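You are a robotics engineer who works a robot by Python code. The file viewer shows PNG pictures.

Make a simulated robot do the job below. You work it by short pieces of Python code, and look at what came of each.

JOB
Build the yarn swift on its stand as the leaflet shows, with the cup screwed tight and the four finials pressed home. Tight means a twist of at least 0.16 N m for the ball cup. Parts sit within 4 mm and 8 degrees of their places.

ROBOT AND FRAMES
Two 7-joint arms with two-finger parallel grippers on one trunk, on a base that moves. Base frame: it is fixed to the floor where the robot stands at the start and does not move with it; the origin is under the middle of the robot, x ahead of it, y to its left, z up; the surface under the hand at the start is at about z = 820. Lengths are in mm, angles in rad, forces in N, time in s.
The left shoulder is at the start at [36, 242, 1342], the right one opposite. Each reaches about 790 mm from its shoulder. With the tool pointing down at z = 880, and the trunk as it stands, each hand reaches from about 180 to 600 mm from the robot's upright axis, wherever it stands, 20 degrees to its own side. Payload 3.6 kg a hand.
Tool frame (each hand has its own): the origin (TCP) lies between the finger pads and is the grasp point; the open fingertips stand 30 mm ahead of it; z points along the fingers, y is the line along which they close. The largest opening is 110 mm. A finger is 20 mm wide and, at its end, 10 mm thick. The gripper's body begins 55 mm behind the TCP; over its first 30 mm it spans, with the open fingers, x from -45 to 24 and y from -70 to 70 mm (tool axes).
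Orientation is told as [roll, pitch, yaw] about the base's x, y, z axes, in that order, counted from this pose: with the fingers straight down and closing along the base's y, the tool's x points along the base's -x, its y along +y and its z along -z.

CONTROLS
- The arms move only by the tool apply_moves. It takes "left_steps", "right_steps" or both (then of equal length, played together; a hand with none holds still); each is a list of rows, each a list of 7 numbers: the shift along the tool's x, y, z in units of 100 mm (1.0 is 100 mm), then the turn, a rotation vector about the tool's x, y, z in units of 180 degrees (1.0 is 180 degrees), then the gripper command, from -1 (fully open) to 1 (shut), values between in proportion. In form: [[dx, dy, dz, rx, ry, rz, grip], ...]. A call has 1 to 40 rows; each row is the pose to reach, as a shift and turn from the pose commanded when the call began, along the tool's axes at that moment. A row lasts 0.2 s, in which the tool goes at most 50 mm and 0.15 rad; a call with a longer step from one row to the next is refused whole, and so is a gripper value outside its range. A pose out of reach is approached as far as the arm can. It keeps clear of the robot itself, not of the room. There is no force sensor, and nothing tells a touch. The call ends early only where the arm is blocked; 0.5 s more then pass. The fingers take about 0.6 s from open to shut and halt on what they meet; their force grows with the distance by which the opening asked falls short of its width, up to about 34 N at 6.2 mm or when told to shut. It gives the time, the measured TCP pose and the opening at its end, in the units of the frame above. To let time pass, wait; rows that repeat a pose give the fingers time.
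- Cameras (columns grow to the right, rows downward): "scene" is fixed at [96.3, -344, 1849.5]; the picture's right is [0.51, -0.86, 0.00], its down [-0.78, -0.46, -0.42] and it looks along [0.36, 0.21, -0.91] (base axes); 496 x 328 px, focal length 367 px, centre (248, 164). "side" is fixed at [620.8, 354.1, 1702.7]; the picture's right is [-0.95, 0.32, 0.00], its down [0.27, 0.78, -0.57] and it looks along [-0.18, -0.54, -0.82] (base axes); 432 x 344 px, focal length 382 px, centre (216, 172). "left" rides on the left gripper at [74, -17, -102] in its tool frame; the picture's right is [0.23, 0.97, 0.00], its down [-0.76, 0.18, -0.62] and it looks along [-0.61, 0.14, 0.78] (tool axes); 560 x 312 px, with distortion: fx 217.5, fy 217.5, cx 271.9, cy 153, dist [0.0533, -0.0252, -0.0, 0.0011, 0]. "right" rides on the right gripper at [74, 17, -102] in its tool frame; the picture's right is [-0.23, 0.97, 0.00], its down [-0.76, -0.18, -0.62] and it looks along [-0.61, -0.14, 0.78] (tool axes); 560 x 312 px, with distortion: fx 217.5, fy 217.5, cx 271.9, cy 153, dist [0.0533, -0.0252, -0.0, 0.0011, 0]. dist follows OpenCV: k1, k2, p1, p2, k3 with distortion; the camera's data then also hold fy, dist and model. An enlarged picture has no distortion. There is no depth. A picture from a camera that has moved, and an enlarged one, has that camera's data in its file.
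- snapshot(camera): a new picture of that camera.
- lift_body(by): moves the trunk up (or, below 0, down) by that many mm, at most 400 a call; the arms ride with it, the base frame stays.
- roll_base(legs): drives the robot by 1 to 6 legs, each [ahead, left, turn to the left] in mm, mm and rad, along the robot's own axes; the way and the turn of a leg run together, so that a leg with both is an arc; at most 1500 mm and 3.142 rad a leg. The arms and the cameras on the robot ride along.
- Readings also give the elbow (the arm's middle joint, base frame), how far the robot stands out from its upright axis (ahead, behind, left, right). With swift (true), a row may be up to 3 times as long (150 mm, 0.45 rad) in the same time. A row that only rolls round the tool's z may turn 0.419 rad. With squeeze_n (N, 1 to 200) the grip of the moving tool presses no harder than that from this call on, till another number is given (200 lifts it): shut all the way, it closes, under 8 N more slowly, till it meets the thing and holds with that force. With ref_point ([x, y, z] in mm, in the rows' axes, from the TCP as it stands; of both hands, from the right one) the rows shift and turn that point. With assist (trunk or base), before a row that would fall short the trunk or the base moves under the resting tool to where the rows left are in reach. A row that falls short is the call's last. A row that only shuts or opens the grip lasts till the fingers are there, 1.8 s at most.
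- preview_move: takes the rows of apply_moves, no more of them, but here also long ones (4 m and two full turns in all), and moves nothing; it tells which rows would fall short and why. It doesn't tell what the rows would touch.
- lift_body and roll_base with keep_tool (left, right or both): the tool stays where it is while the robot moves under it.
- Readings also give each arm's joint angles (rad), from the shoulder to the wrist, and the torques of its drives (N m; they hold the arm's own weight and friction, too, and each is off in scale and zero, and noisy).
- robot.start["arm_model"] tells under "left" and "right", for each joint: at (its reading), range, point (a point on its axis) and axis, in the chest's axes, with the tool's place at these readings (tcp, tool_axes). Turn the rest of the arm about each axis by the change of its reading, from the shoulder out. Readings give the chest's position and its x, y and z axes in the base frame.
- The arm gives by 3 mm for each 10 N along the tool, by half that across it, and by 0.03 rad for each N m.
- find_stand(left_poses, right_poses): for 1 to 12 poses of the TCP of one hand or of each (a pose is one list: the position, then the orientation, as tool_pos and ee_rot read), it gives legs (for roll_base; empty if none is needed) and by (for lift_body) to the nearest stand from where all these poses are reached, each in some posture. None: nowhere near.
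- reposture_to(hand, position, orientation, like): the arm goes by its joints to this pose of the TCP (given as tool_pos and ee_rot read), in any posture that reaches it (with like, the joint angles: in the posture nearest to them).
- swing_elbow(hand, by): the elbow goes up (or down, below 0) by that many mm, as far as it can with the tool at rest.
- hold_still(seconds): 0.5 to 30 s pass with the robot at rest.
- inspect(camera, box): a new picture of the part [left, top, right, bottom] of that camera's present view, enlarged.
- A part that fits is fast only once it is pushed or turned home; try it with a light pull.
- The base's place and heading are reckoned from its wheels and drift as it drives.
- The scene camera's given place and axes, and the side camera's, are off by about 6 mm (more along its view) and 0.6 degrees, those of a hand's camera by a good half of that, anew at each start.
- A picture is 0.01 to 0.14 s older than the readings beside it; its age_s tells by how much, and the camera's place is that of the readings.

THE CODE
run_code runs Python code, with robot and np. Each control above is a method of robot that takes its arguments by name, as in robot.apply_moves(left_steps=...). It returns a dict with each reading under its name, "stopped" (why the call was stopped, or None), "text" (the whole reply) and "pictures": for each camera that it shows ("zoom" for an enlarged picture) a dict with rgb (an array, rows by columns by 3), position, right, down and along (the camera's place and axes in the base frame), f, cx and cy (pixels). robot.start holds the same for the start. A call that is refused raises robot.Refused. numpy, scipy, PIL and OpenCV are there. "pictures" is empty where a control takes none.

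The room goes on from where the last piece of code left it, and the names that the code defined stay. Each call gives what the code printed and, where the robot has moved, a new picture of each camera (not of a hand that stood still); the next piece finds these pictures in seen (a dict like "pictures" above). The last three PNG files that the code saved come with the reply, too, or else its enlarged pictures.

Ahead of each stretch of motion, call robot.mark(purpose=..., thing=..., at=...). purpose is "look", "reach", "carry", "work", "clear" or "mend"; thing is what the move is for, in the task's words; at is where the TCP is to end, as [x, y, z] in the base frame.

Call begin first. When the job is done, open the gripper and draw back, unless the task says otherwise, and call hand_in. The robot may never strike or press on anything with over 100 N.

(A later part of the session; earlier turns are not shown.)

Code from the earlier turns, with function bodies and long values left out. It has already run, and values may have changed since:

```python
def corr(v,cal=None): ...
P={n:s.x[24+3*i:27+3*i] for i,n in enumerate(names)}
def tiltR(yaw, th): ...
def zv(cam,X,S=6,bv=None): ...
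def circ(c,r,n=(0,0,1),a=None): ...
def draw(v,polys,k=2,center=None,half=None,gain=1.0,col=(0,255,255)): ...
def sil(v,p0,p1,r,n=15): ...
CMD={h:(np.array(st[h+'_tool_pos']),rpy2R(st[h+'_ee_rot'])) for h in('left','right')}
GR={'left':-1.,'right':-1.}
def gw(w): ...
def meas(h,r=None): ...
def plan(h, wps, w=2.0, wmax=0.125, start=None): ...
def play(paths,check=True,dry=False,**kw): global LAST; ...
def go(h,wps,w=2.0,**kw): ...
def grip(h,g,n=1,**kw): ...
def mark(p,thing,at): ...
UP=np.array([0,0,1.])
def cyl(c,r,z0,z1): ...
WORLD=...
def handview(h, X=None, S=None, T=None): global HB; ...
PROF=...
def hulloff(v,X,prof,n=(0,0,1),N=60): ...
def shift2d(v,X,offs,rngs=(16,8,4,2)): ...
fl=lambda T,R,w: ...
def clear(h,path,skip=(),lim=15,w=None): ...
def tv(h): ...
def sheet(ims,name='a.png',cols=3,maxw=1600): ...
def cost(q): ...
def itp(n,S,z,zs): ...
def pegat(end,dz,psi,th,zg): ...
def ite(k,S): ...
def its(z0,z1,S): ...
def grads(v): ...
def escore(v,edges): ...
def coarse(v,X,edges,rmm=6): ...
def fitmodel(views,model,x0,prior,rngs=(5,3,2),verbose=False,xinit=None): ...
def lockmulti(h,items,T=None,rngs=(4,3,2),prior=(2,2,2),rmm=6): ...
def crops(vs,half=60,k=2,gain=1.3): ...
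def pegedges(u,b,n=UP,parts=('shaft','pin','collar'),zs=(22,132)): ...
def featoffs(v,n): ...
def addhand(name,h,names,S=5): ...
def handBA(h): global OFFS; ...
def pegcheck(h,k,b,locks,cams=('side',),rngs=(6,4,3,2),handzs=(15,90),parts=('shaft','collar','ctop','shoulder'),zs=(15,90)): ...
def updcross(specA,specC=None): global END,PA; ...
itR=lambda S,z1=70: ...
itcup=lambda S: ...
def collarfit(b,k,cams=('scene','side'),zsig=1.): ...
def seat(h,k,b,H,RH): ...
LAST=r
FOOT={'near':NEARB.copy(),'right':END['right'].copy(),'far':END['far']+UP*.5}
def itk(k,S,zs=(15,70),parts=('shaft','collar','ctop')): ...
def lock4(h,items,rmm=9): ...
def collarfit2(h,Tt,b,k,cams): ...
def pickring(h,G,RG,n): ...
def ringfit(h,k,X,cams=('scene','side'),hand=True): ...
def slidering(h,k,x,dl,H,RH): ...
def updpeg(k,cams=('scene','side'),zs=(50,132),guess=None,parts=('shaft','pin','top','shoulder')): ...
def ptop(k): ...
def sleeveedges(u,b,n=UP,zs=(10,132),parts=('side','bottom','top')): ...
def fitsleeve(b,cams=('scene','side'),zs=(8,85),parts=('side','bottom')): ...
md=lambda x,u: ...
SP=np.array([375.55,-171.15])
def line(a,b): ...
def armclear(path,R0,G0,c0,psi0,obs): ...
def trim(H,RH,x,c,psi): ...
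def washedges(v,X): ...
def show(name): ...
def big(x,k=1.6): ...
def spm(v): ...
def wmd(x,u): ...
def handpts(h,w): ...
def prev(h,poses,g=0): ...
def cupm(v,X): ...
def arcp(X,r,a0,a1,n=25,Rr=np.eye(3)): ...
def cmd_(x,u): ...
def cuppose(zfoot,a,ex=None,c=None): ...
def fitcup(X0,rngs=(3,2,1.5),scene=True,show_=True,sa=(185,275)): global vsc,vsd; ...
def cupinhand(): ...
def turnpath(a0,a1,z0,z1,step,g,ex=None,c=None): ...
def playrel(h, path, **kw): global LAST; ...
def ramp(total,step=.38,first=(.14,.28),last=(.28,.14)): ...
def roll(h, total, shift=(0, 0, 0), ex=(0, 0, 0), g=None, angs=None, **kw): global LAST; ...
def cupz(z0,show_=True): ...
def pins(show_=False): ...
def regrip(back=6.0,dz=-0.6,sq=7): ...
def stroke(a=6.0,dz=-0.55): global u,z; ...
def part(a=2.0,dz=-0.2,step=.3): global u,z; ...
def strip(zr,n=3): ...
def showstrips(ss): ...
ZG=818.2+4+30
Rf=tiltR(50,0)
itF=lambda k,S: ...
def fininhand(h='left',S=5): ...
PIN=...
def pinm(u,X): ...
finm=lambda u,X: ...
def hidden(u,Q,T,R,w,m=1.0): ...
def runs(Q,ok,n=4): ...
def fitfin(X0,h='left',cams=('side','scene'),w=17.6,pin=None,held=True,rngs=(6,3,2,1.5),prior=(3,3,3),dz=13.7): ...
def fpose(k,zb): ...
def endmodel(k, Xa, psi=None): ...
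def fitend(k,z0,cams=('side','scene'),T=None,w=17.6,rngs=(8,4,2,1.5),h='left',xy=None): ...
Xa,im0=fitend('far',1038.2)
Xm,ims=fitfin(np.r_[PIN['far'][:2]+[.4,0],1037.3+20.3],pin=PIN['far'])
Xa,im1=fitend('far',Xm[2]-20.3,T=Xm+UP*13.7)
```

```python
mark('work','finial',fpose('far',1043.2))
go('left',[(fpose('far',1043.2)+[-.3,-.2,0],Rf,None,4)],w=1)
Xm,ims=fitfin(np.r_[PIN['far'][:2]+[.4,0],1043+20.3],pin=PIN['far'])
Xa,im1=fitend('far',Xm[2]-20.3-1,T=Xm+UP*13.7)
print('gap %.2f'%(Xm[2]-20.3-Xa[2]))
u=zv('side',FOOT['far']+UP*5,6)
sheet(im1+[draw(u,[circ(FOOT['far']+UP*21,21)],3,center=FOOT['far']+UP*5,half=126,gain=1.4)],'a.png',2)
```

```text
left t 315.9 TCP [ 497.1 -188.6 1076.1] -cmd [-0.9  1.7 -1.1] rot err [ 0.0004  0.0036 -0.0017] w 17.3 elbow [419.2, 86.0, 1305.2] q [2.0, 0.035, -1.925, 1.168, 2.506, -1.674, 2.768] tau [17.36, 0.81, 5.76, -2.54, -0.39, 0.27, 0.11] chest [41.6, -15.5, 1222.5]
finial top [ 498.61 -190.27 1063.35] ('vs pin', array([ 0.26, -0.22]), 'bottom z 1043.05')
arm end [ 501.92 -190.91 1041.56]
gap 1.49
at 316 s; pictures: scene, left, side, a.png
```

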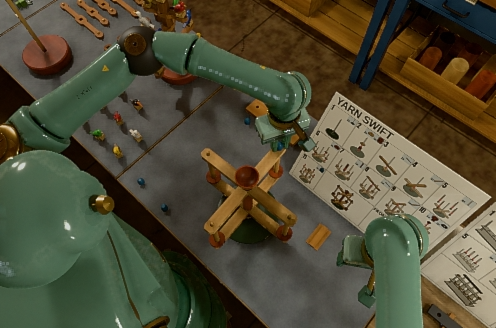

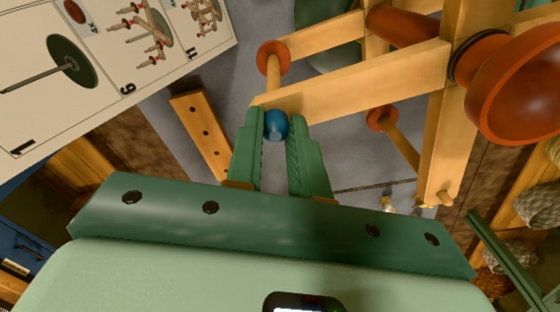

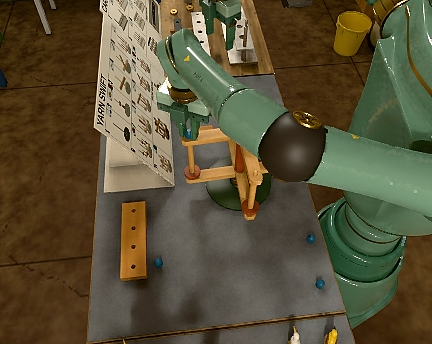

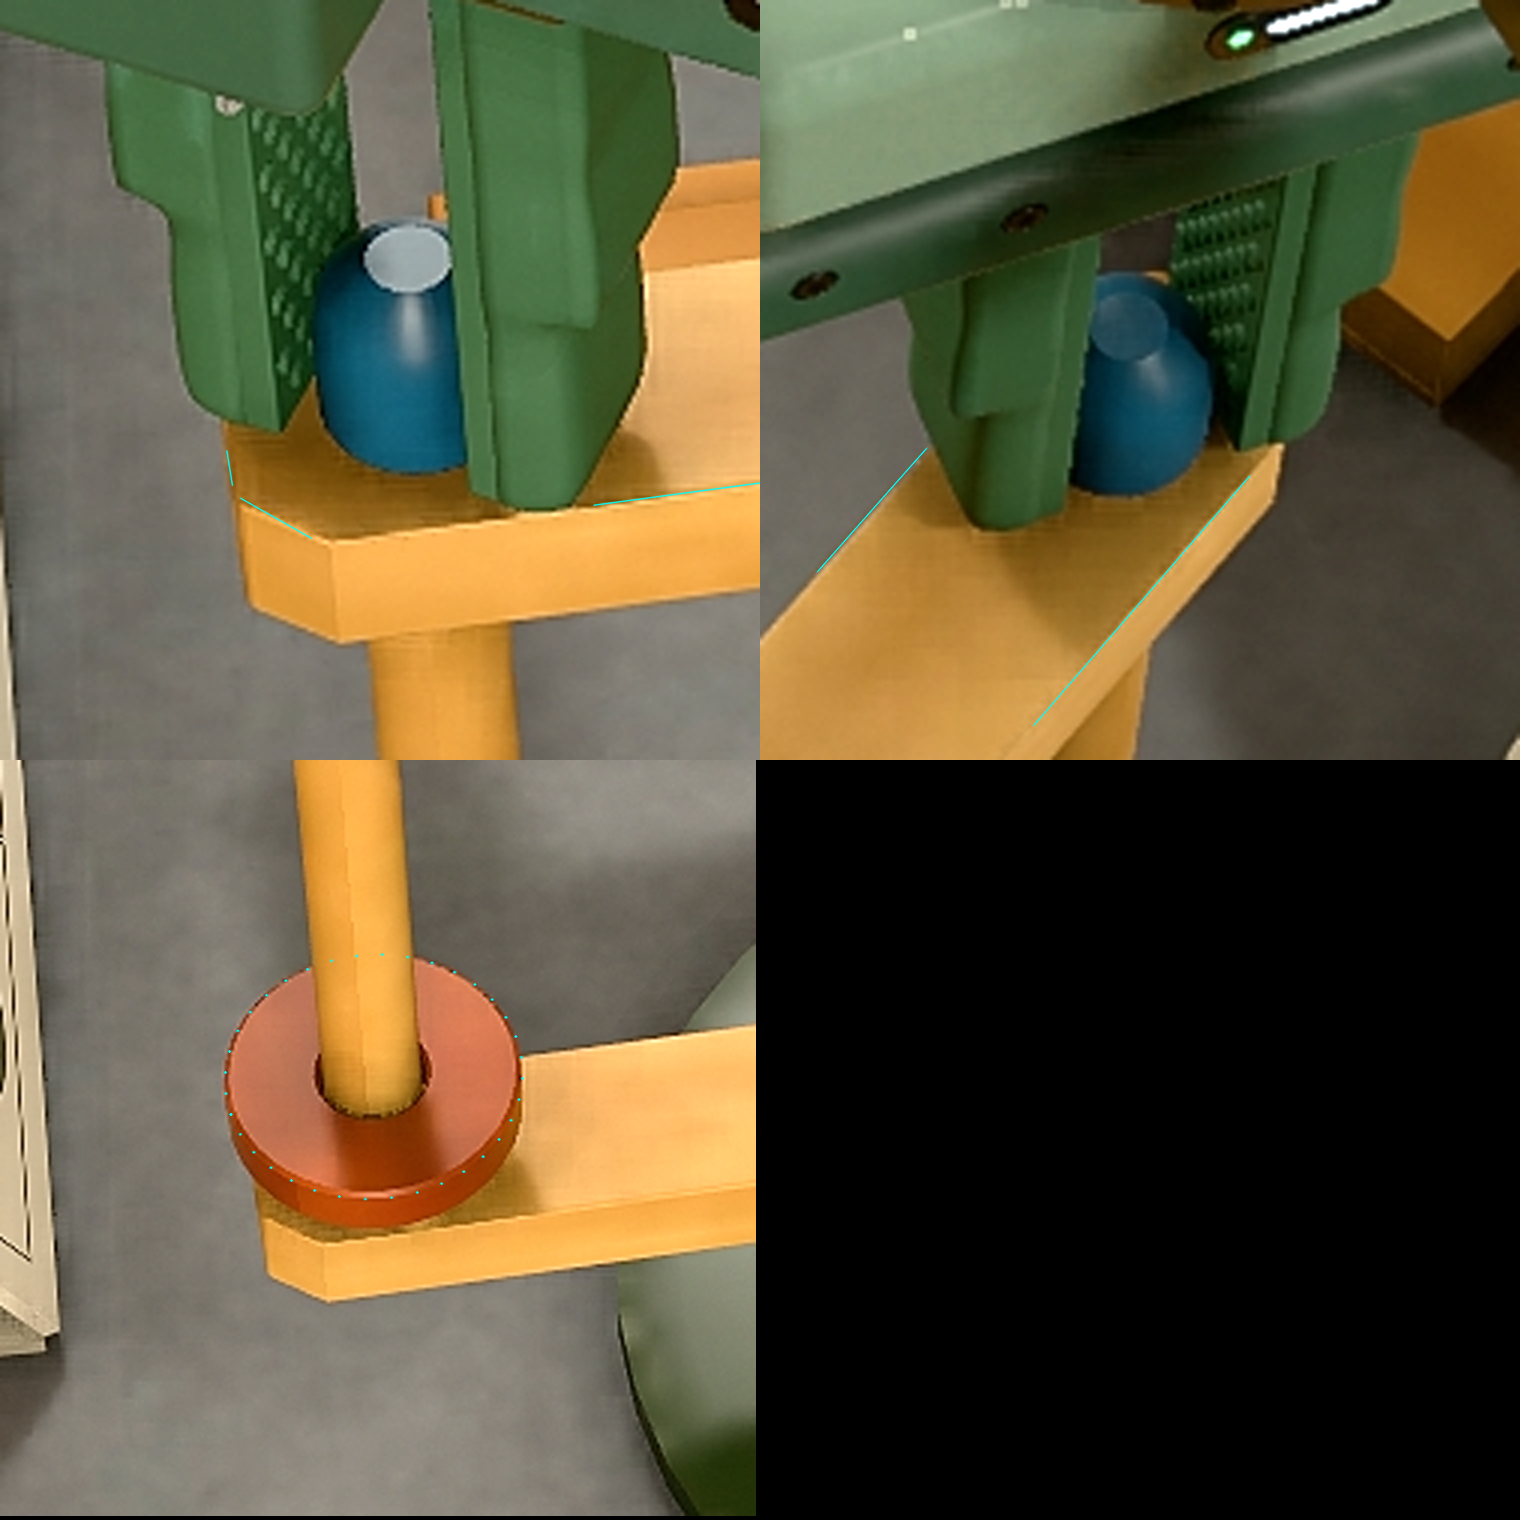

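```python
def ringz(k,z0=906.,cams=('side','scene')):
    X=np.r_[FOOT[k][:2],z0];vs=[zv(c,X,6) for c in cams]
    for u in vs: u['rk']=1.5
    def md(x,u):
        C=corr(u)[0];a=np.degrees(np.arctan2(C[1]-X[1],C[0]-X[0]))
        return [arcp(x-UP*.7,21,a+85,a+150,16),arcp(x-UP*.7,21,a-150,a-85,16),arcp(x-UP*8.3,21,a-75,a+75,30)]
    x=fitmodel(vs,md,X,[1.5,1.5,3],(5,3,2,1.5));print('ring',k,x.round(2));return x,[draw(u,md(x,u),3,center=x,half=126,gain=1.4) for u in vs]
r0,i0=ringz('far')
mark('work','finial',fpose('far',1045.7))
go('left',[(fpose('far',1045.7)+[-.3,-.2,0],Rf,None,2)],w=1)
Xm,ims=fitfin(np.r_[PIN['far'][:2]+[.4,0],1045.5+20.3],pin=PIN['far'])
Xa,im1=fitend('far',1043,T=Xm+UP*13.7)
print('gap %.2f'%(Xm[2]-20.3-Xa[2]))
r1,i1=ringz('far',907)
sheet(im1+i1,'a.png',2)
```

```text
ring far [ 498.46 -190.39  905.92]
left t 316.7 TCP [ 496.  -189.7 1079.1] -cmd [-2.   0.6 -0.6] rot err [-0.0002  0.0028 -0.0017] w 17.3 elbow [416.0, 85.5, 1304.7] q [2.004, 0.037, -1.923, 1.166, 2.51, -1.677, 2.768] tau [17.83, 1.03, 6.2, -2.47, -0.26, 0.17, 0.1] chest [41.6, -15.5, 1222.5]
finial top [ 498.97 -190.2  1065.42] ('vs pin', array([ 0.62, -0.15]), 'bottom z 1045.12')
arm end [ 501.97 -190.87 1043.84]
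gap 1.28
ring far [ 498.98 -190.51  907.92]
at 317 s; pictures: scene, side, a.png
```

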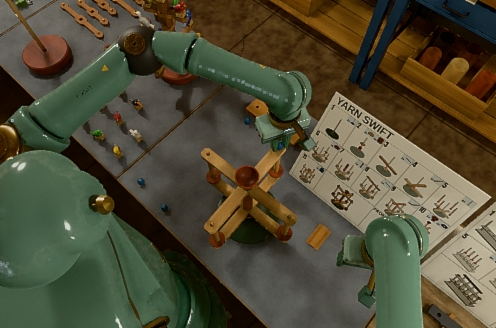

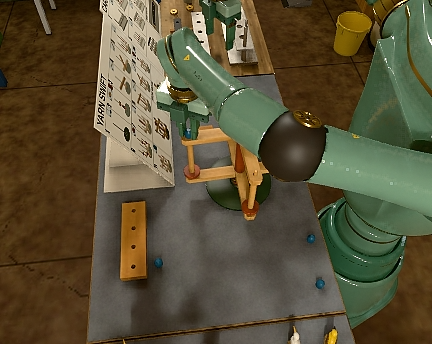

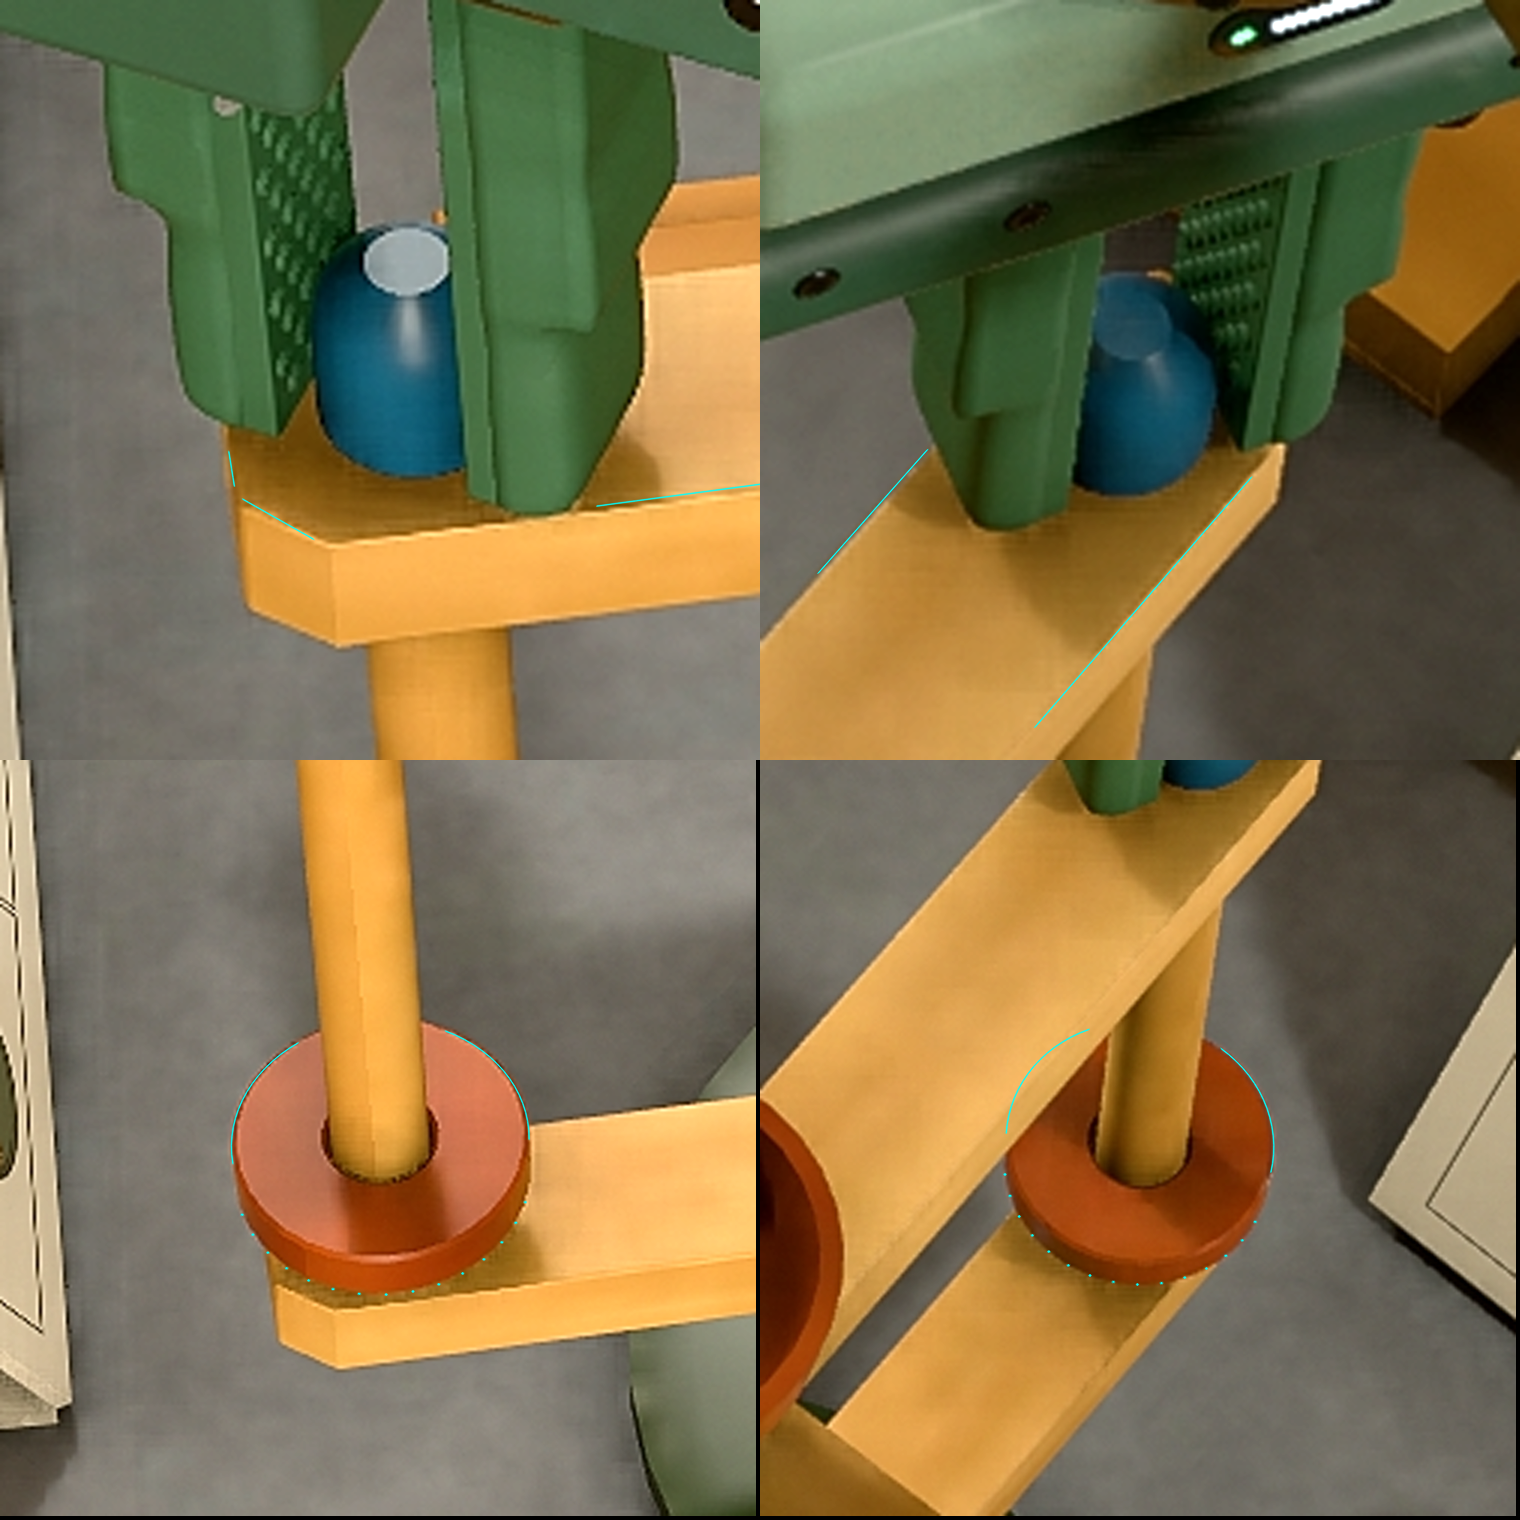

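```python
print('before',Xm[2]-r1[2])
mark('work','finial',fpose('far',1036))
go('left',[(fpose('far',1029)+[-.3,-.2,0],Rf,None,4)],w=1)
Xm,ims=fitfin(np.r_[PIN['far'][:2]+[.5,0],1035.5+20.3],pin=PIN['far'])
Xa,im1=fitend('far',1036,T=Xm+UP*13.7)
print('gap %.2f'%(Xm[2]-20.3-Xa[2]))
r2,i2=ringz('far',Xm[2]-157.5);print('finial-ring',Xm[2]-r2[2])
v,X1=fininhand()
u=zv('scene',np.r_[SP,1000],3)
sheet([ims[0],i2[0],i2[1],draw(u,[circ(np.r_[SP,1089.15],28)],1.5,gain=1.4)],'a.png',2)
```

```text
before 157.49752176308243
left t 318.2 TCP [ 497.8 -188.7 1069.5] -cmd [-0.2  1.6  6.5] rot err [-0.0004 -0.0036  0.0023] w 17.3 elbow [418.9, 89.4, 1300.1] q [1.986, 0.038, -1.929, 1.176, 2.478, -1.651, 2.766] tau [10.05, -0.85, 2.41, 0.47, 0.1, 0.38, 0.12] chest [39.8, -14.2, 1221.8]
finial top [ 499.12 -190.02 1056.05] ('vs pin', array([0.77, 0.03]), 'bottom z 1035.75')
arm end [ 503.74 -190.53 1036.46]
gap -0.70
ring far [ 499.52 -190.44  898.86]
finial-ring 157.19583924721883
finial top in hand (at nominal depth) [-0.2   0.24 13.53]
at 318 s; pictures: scene, left, side, a.png
```

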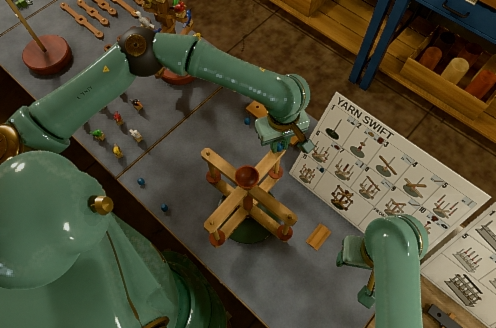

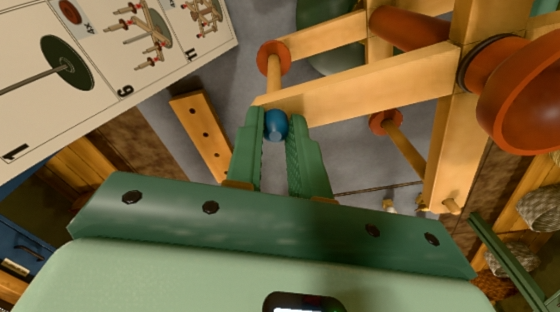

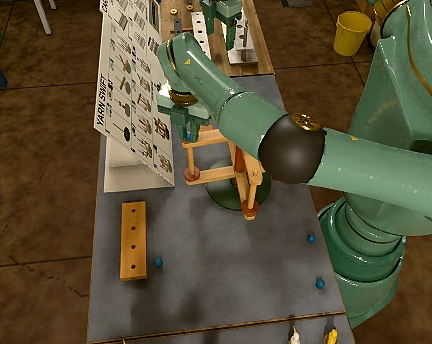

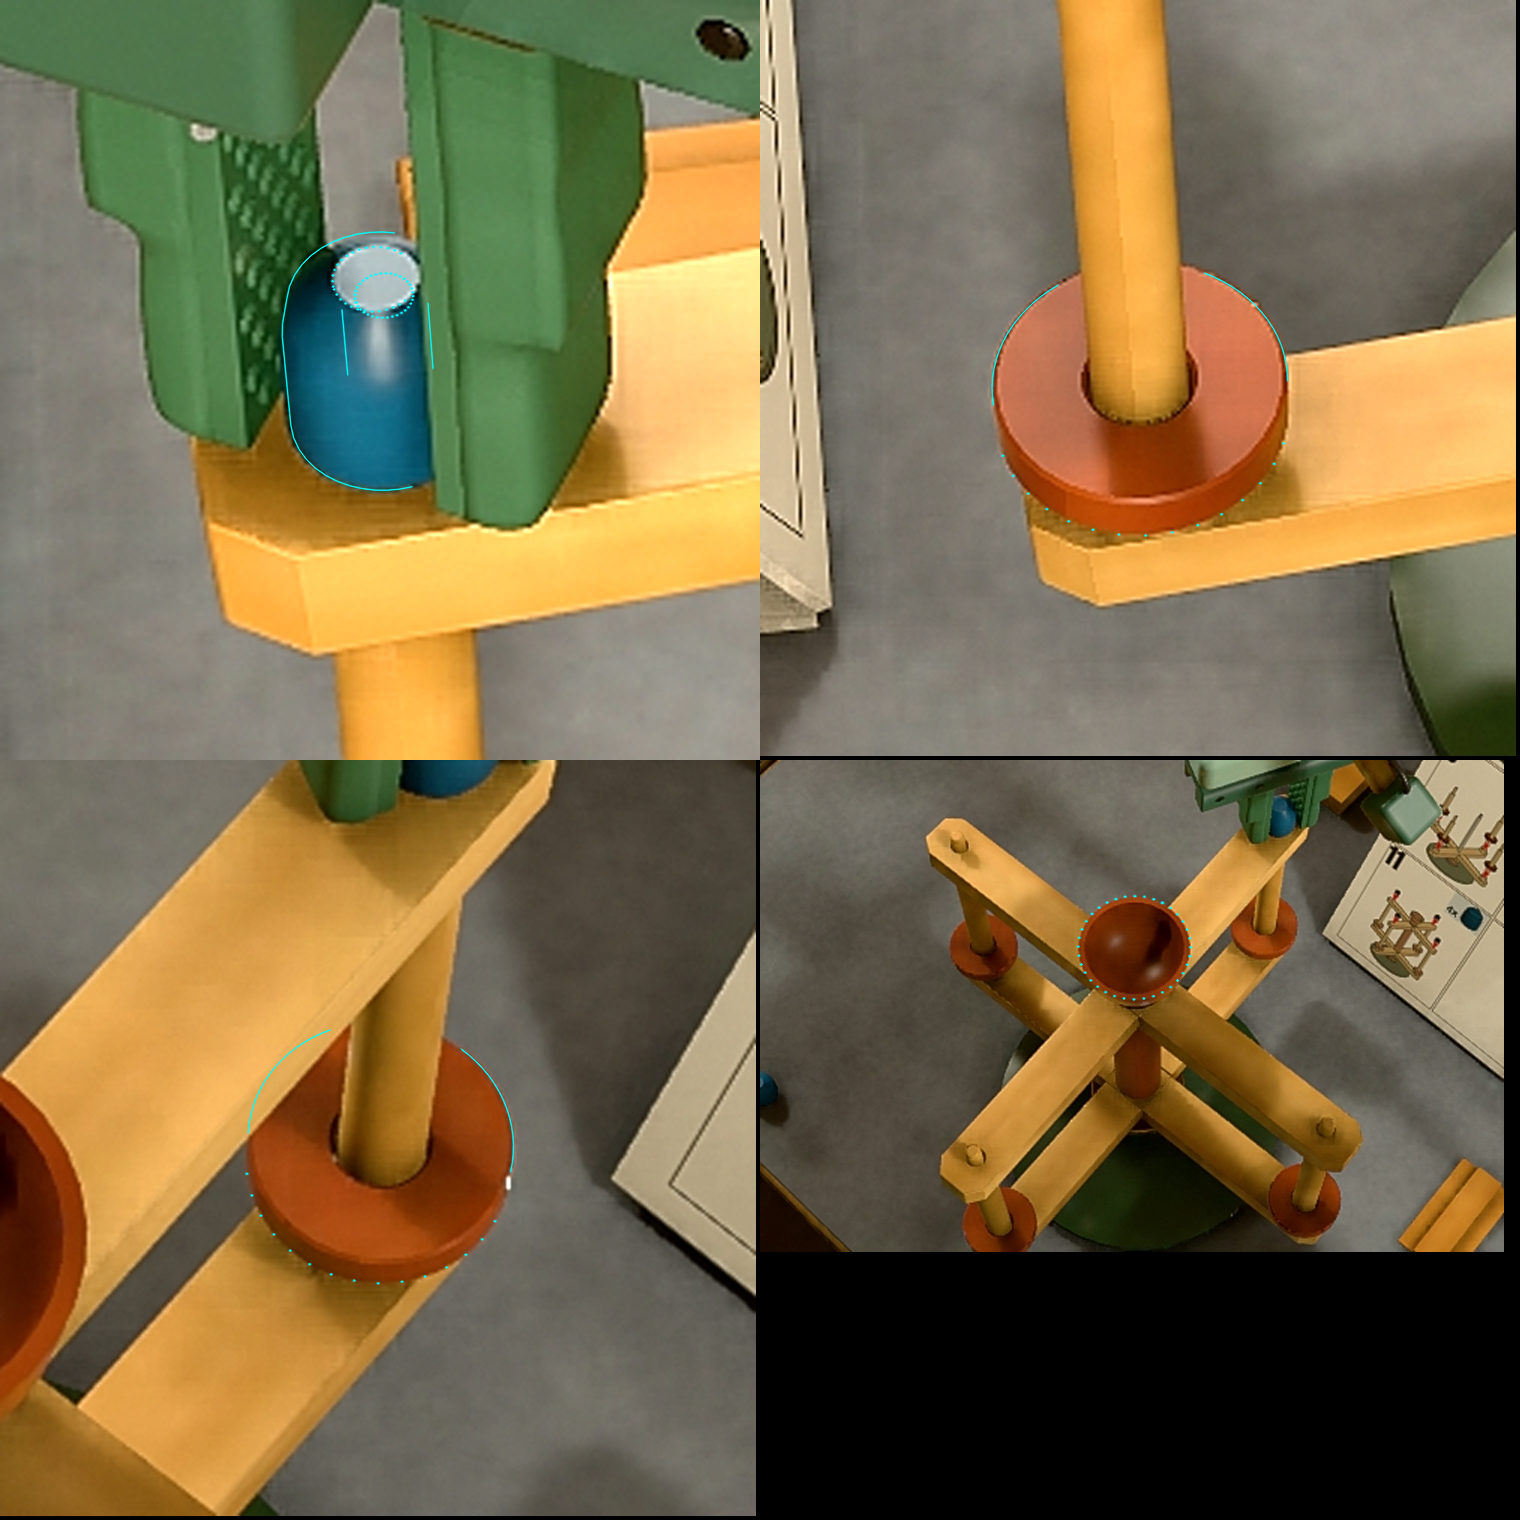

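```python
mark('work','finial',fpose('far',1042.5))
go('left',[(fpose('far',1042.5)+[-.3,-.2,0],Rf,None,4)],w=1)
Xm,ims=fitfin(np.r_[PIN['far'][:2]+[.4,0],1042.5+20.3],pin=PIN['far'])
Xa,im1=fitend('far',1041,T=Xm+UP*13.7)
print('gap %.2f'%(Xm[2]-20.3-Xa[2]))
r2,i2=ringz('far',Xm[2]-157.3);print('finial-ring',Xm[2]-r2[2])
for k in('near','left','right'): ringz(k,cams=('scene',))
sheet([ims[0],i2[0]],'a.png',2)
```

```text
left t 319.6 TCP [ 496.1 -189.2 1076. ] -cmd [-1.9  1.1 -0.5] rot err [-0.001   0.0035  0.0003] w 17.3 elbow [417.8, 87.2, 1304.5] q [1.998, 0.038, -1.923, 1.169, 2.501, -1.674, 2.768] tau [16.38, 0.87, 5.99, -2.54, -0.26, 0.17, 0.04] chest [40.4, -15.3, 1221.2]
finial top [ 498.96 -189.63 1062.55] ('vs pin', array([0.61, 0.42]), 'bottom z 1042.25')
arm end [ 501.86 -192.7  1037.32]
gap 4.94
ring far [ 498.35 -189.5   905.09]
finial-ring 157.46736429672035
ring near [ 252.02 -151.88  903.05]
ring left [395.57 -47.04 902.88]
ring right [ 355.44 -294.96  903.82]
at 320 s; pictures: scene, left, side, a.png
```

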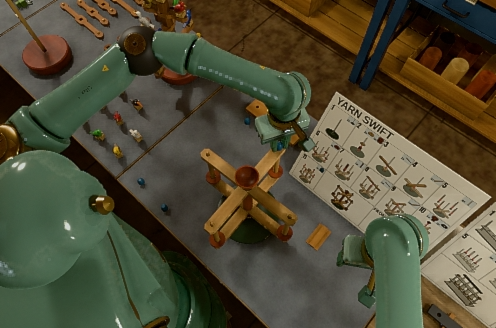

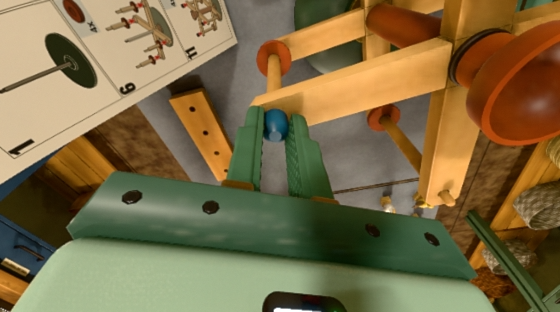

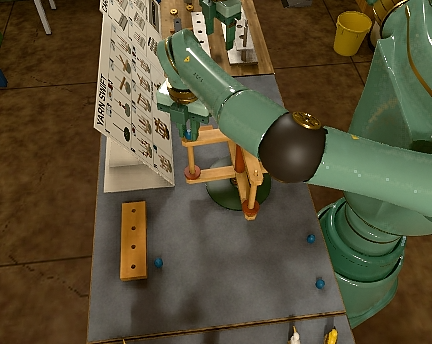

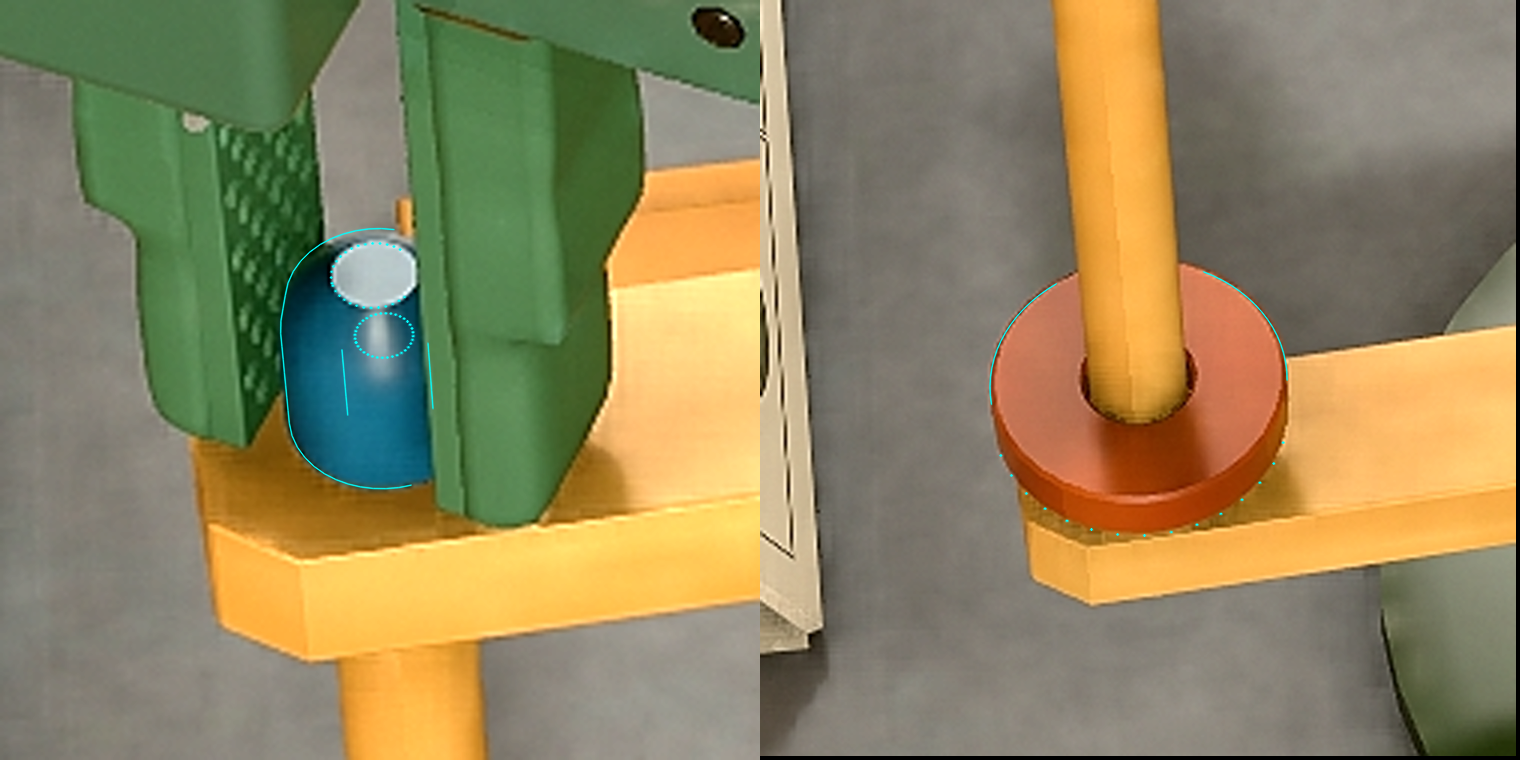

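```python
def finW(k): WORLD['fin'+k]=cyl(PIN[k],9,1042,1063.5)
finW('far');WORLD.pop('F2',None)
T0=CMD['left'][0];g0=GR['left'];GR['left']=gw(34)
G=np.r_[P['F1'][:2],ZG]
print(WORLD['rack'])
for a in(20,35,50):
    Rn=tiltR(a,0)
    pl=plan('left',[(T0+UP*30,Rf,None,15),(np.r_[560,-110,1095],Rn,None,42),(np.r_[630,-25,980],Rn,None,45),(G+UP*55,Rn,None,35),(G+UP*28,Rn,None,18)],w=2)
    clear('left',pl+[(G,Rn,gw(30))],skip=('F1',),lim=20)
GR['left']=g0
for a in(20,35,45):
    Rn=tiltR(a,0)
    print(a,prev('left',[(T0+UP*30,Rf),(np.r_[630,-25,980],Rn),(G,Rn),(np.r_[630,-25,980],Rn),(np.r_[520,-110,1115],Rn),(np.r_[430,-245,1115],Rn),(PIN['right']+UP*50,Rn),(PIN['right']+UP*10,Rn)]))
```

```text
('bar', array([697.61726551, -17.65000185]), array([ 666.62855725, -164.39963074]), 30, 817.1, 837, 25)
left 17 rows; near: {('finger', 'pegF'): (9.9, 0), ('finger', 'upB'): (9.2, 0), ('finger', 'finfar'): (7.9, 0), ('finger', 'rack'): (5.6, 16), ('finger', 'table'): (4.0, 16)} ik True q [ 1.45  0.33 -1.77  0.84  2.   -1.44  1.64] elbow [ 444.  175. 1142.]
left 15 rows; near: {('finger', 'pegF'): (9.9, 0), ('finger', 'upB'): (9.3, 0), ('finger', 'finfar'): (7.9, 0), ('finger', 'rack'): (2.2, 14), ('finger', 'table'): (4.0, 14)} ik True q [ 1.48  0.33 -1.84  0.84  2.05 -1.4   1.88] elbow [ 445.  173. 1148.]
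left 15 rows; near: {('finger', 'pegF'): (9.9, 0), ('finger', 'upB'): (9.3, 0), ('finger', 'finfar'): (7.9, 0), ('finger', 'rack'): (0.5, 14), ('finger', 'table'): (4.0, 14)} ik True q [ 1.51  0.32 -1.92  0.84  2.1  -1.37  2.13] elbow [ 446.  170. 1154.]
20 every row is in reach
35 every row is in reach
45 every row is in reach
at 320 s; pictures: scene, side
```

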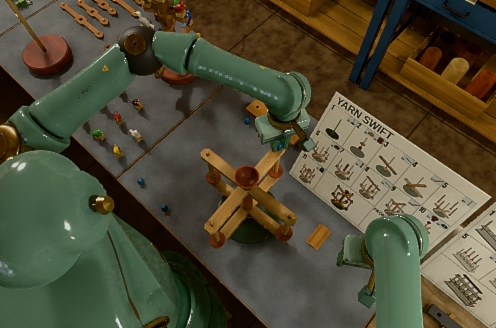

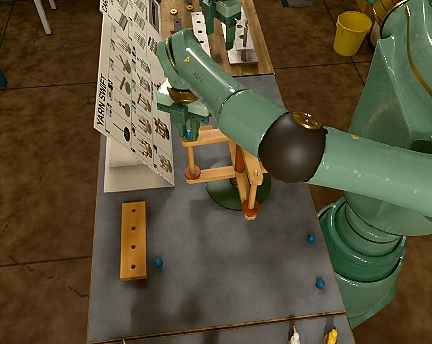

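```python
Rn=tiltR(-2,0)
mark('clear','finial',T0+UP*30)
grip('left',gw(34),1)
pl=plan('left',[(T0+UP*30,Rf,None,15),(np.r_[560,-110,1095],tiltR(28,0),None,42),(np.r_[630,-25,980],tiltR(3,0),None,45),(G+UP*55,Rn,None,35),(G+UP*28,Rn,None,18)],w=2)
clear('left',pl+[(G,Rn,gw(30))],skip=('F1',),lim=20)
mark('reach','finial',G+UP*28)
play({'left':pl})
def lockfin(k,zerr):
    # one ray from the hand camera, height taken from the reading
    T,R=tv('left');v=handview('left',P[k],5,T=(T,R));v['rk']=2
    o=hulloff(v,P[k],PROF['finial']);E=[o,circ(P[k],3.9)-P[k]]
    s=coarse(v,P[k],[P[k]+e for e in E],8);Y=shift2d(v,P[k]+s,E,(4,2,1.5));C=corr(v)[0]
    Y2=C+(Y-C)*((P[k][2]-zerr)-C[2])/(Y[2]-C[2]);d=P[k]-Y2;print('tool shift',d.round(2))
    return d,draw(v,[Y+e for e in E]+fl(T,R,LAST['left_grip_width']),1.4,gain=1.4)
d,im=lockfin('F1',meas('left')[0][2]-CMD['left'][0][2]+.5)
def finfree(k,cams=('side','scene'),z0=1063.):
    X0=np.r_[PIN[k][:2],z0];vs=[zv(c,X0-UP*10,6) for c in cams]
    for u in vs: u['rk']=1.5;u['E']=[hulloff(u,X0,PROF['finial']),circ(X0,3.9)-X0]
    X=fitmodel(vs,lambda x,u:[x+e for e in u['E']],X0,[3,3,3],(6,3,2,1.5));print('finial',k,X.round(2))
    return X,[draw(u,[X+e for e in u['E']],3,center=X-UP*15,half=70,gain=1.4) for u in vs]
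X,ims=finfree('far');r,_=ringz('far');print(X[2]-r[2])
sheet([im]+ims,'a.png',3)
```

```text
left t 320.1 TCP [ 494.6 -188.6 1076.2] -cmd [-3.4  1.7 -0.3] rot err [0.0003 0.005  0.0003] w 33.6 elbow [417.8, 87.2, 1304.5] q [2.0, 0.038, -1.923, 1.171, 2.503, -1.674, 2.772] tau [16.78, 1.51, 5.69, -2.15, -0.31, 0.26, 0.06] chest [40.4, -15.3, 1221.2]
left 16 rows; near: {('finger', 'pegF'): (9.9, 0), ('finger', 'upB'): (9.1, 0), ('finger', 'finfar'): (7.9, 0), ('finger', 'rack'): (13.1, 15), ('finger', 'table'): (4.0, 15)} ik True q [ 1.42  0.34 -1.7   0.84  1.95 -1.48  1.26] elbow [ 442.  176. 1136.]
left t 323.5 TCP [640.4 -11.6 879.8] -cmd [ 0.5  2.1 -0.4] rot err [-0.0019  0.0021  0.0019] w 33.6 elbow [447.3, 184.5, 1156.4] q [1.485, 0.377, -1.733, 0.918, 2.004, -1.506, 1.314] tau [18.0, -0.04, 5.25, 0.53, -0.35, 0.3, 0.12] chest [39.9, -14.7, 1224.2]
tool shift [1.23 1.39 0.1 ]
finial far [ 498.25 -189.89 1062.72]
ring far [ 498.25 -189.51  905.05]
157.6670365059333
at 324 s; pictures: scene, left, side, a.png
```

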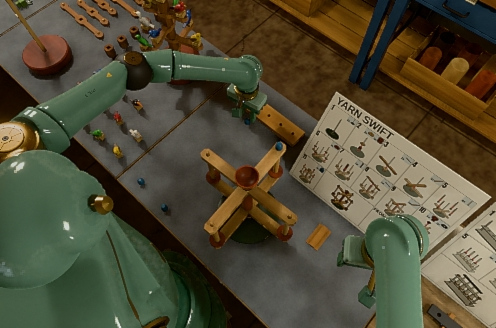

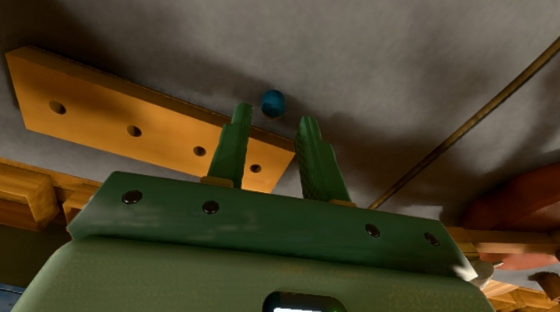

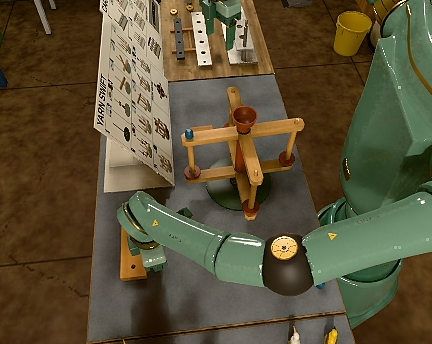

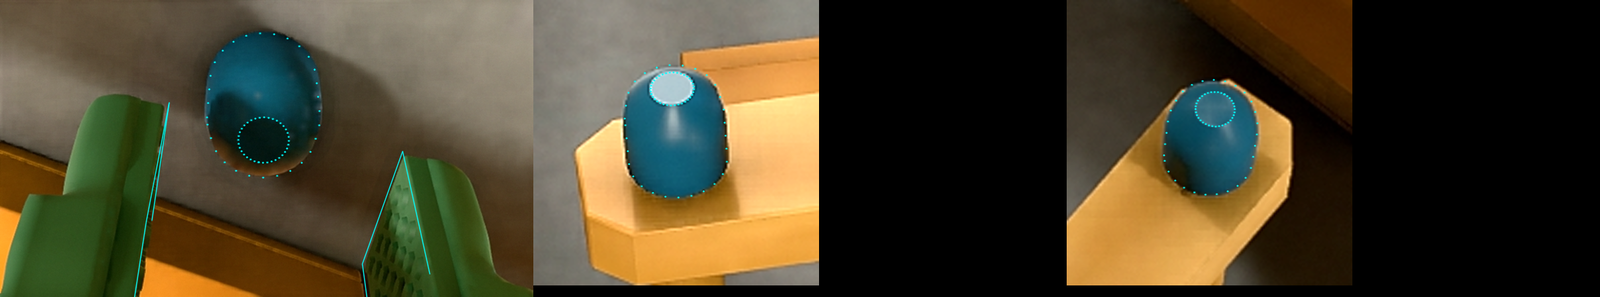

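```python
def fitpin(k,cams=('side','scene'),rngs=(4,3,2,1.5)):
    X0=PIN[k].copy();vs=[zv(c,X0-UP*5,6) for c in cams]
    for u in vs:
        u['rk']=1.3;C=corr(u)[0];a=np.degrees(np.arctan2(C[1]-X0[1],C[0]-X0[0]))
        u['E']=[e-X0 for e in [circ(X0,2.7)]+sil(u,X0-UP*10.5,X0-UP*2,4,10)+[arcp(X0-UP*12.3,4.1,a-60,a+60,12)]]
    X=fitmodel(vs,lambda x,u:[x+e for e in u['E']],X0,[1.5,1.5,.7],rngs);print('pin',k,X.round(2),(X-X0).round(2))
    return X,[draw(u,[X+e for e in u['E']],5,center=X-UP*6,half=40,gain=1.3) for u in vs]
ims=[];NP={}
for k in('right','near','left'):
    NP[k],i_=fitpin(k);ims+=i_
sheet(ims,'b.png',4)
CMD['left']=(CMD['left'][0]+d+Rn@[0,.4,0],Rn)
mark('reach','finial',G)
go('left',[(G,Rn,gw(29),11)],w=1.5)
v,X1=fininhand()
sheet([draw(v,v['edges']+fl(*CMD['left'],29),1.4,gain=1.6)],'a.png',1)
```

```text
pin right [ 355.88 -294.76 1052.45] [ 1.78 -0.16 -0.95]
pin near [ 251.46 -152.19 1053.14] [-0.44 -0.39 -0.26]
pin left [ 395.18  -47.95 1051.69] [-0.57 -0.45 -1.71]
left t 325.0 TCP [636.8 -13.8 852.1] -cmd [-3.1 -0.1 -0.1] rot err [-0.0019  0.0021  0.0019] w 30.3 elbow [443.6, 177.1, 1144.9] q [1.431, 0.342, -1.728, 0.85, 1.967, -1.459, 1.269] tau [17.49, 0.17, 4.65, 0.61, -0.36, 0.31, 0.1] chest [39.7, -14.6, 1224.2]
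finial top in hand (at nominal depth) [-0.22  0.89 13.41]
at 325 s; pictures: scene, left, side, b.png, a.png
```

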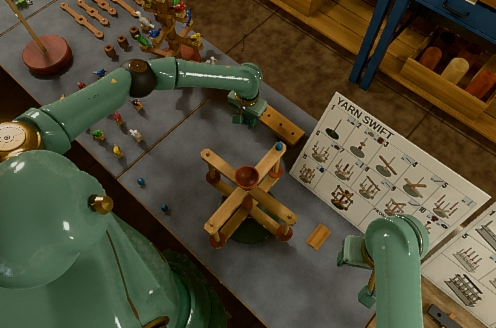

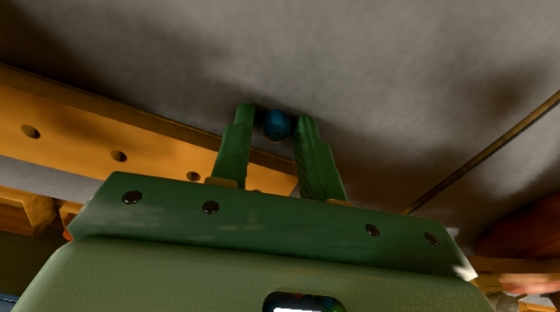

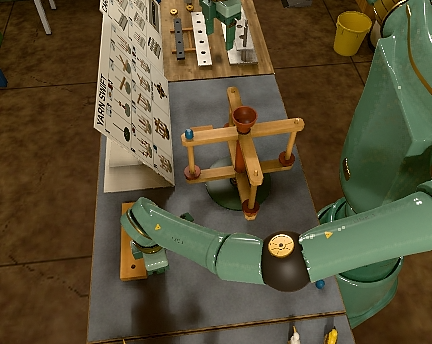

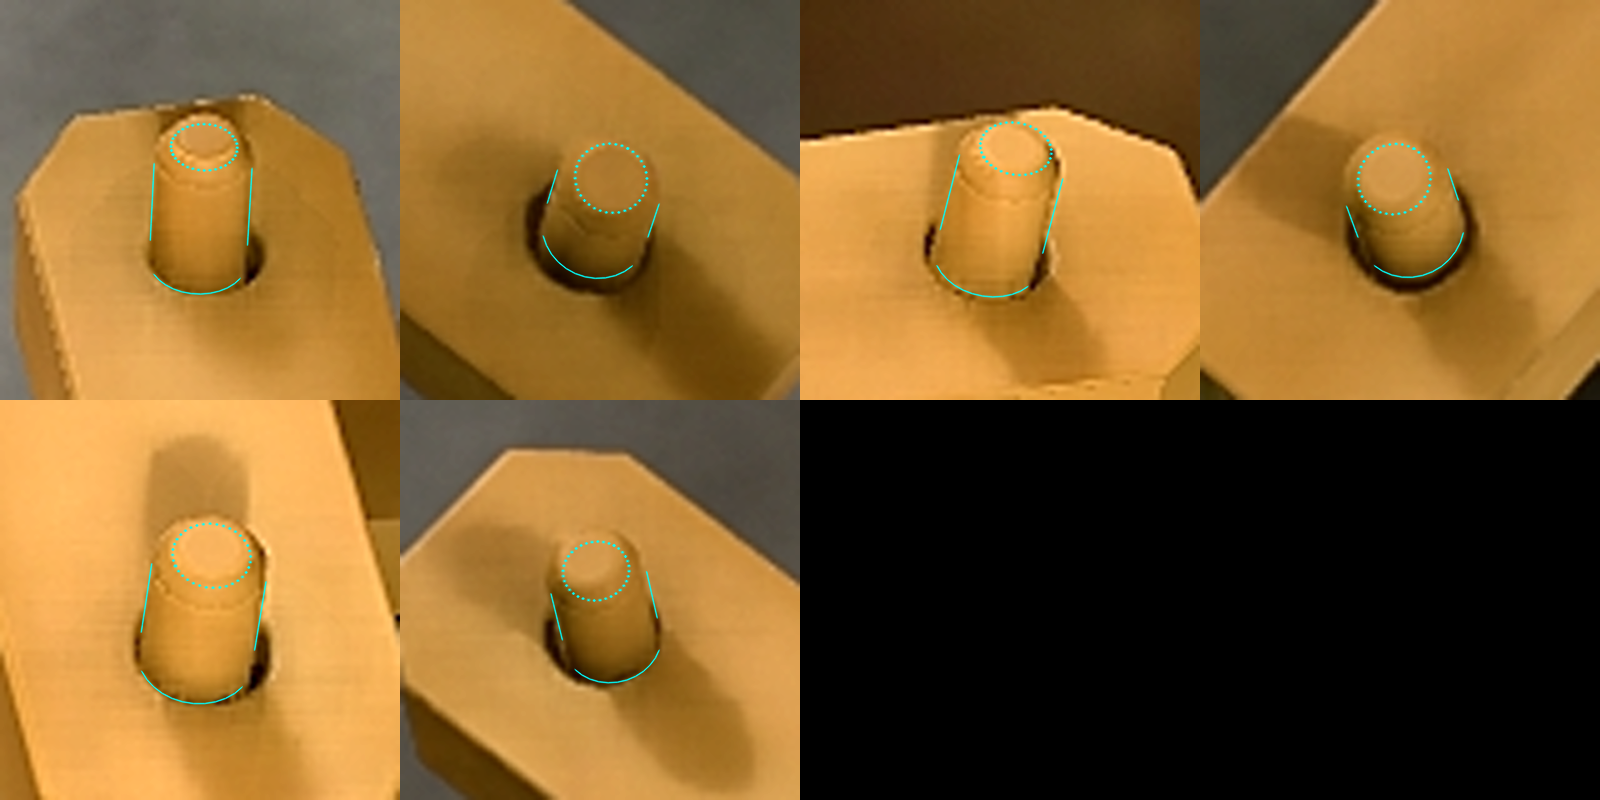

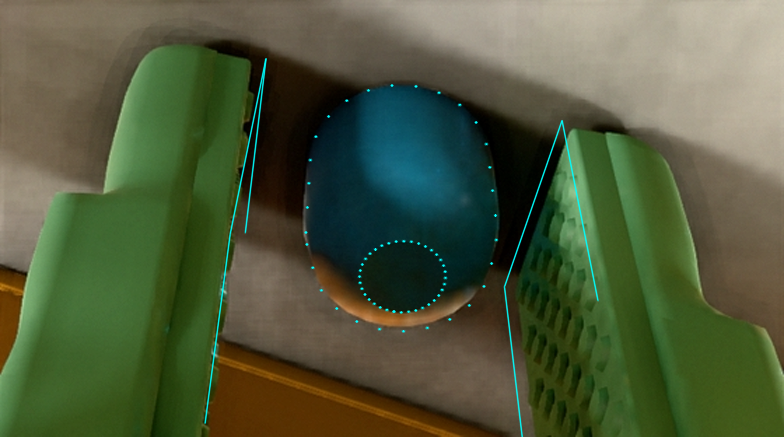

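```python
for k in NP: PIN[k]=np.r_[NP[k][:2],1053.];FOOT[k]=np.r_[PIN[k][:2],885.]
grip('left',1,1)
Rf=tiltR(40,0);HF=PIN['right']+UP*41
pl=plan('left',[(G+[-3,0,28],Rn,None,15),(np.r_[615,-25,980],tiltR(5,0),None,44),(np.r_[540,-100,1112],tiltR(22,0),None,46),(np.r_[440,-235,1118],tiltR(36,0),None,45),(HF+[6,2,12],Rf,None,35),(HF,Rf,None,10)],w=2.5)
clear('left',pl,skip=('F1',),lim=25,w=18)
mark('carry','finial',HF)
play({'left':pl})
v,X1=fininhand(S=3.5)
Xm,ims=fitfin(HF-UP*13.7,pin=PIN['right'])
sheet(ims+[draw(v,v['edges']+pinm(v,PIN['right']),1.35,gain=1.3)],'a.png',2)
```

```text
left t 325.5 TCP [637.2 -13.9 852.5] -cmd [-2.7 -0.2  0.3] rot err [-0.0019  0.0021  0.0019] w 17.6 elbow [442.4, 175.5, 1141.2] q [1.431, 0.339, -1.726, 0.845, 1.969, -1.461, 1.269] tau [17.91, -0.41, 4.85, 0.21, -0.28, 0.22, 0.07] chest [39.7, -14.6, 1224.2]
left 19 rows; near: {('finger', 'rack'): (14.5, 0), ('finger', 'table'): (7.3, 0), ('finger', 'finfar'): (22.2, 10), ('finger', 'pegR'): (11.0, 18), ('finger', 'upD'): (22.8, 18)} ik True q [ 2.05 -0.33 -1.86  1.05  2.59 -1.69  2.85] elbow [ 351.   -7. 1316.]
left t 329.8 TCP [ 353.6 -295.1 1092.8] -cmd [-2.3 -0.3 -1.2] rot err [0.0015 0.0013 0.0039] w 17.6 elbow [352.3, -8.7, 1313.3] q [2.054, -0.335, -1.857, 1.059, 2.59, -1.688, 2.866] tau [13.46, 3.1, 5.0, -2.91, -0.3, 0.15, 0.03] chest [39.6, -14.1, 1224.3]
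finial top in hand (at nominal depth) [-0.32 -0.01 13.49]
finial top [ 354.83 -296.52 1080.31] ('vs pin', array([-1.06, -1.76]), 'bottom z 1060.01')
at 330 s; pictures: scene, left, side, a.png
```

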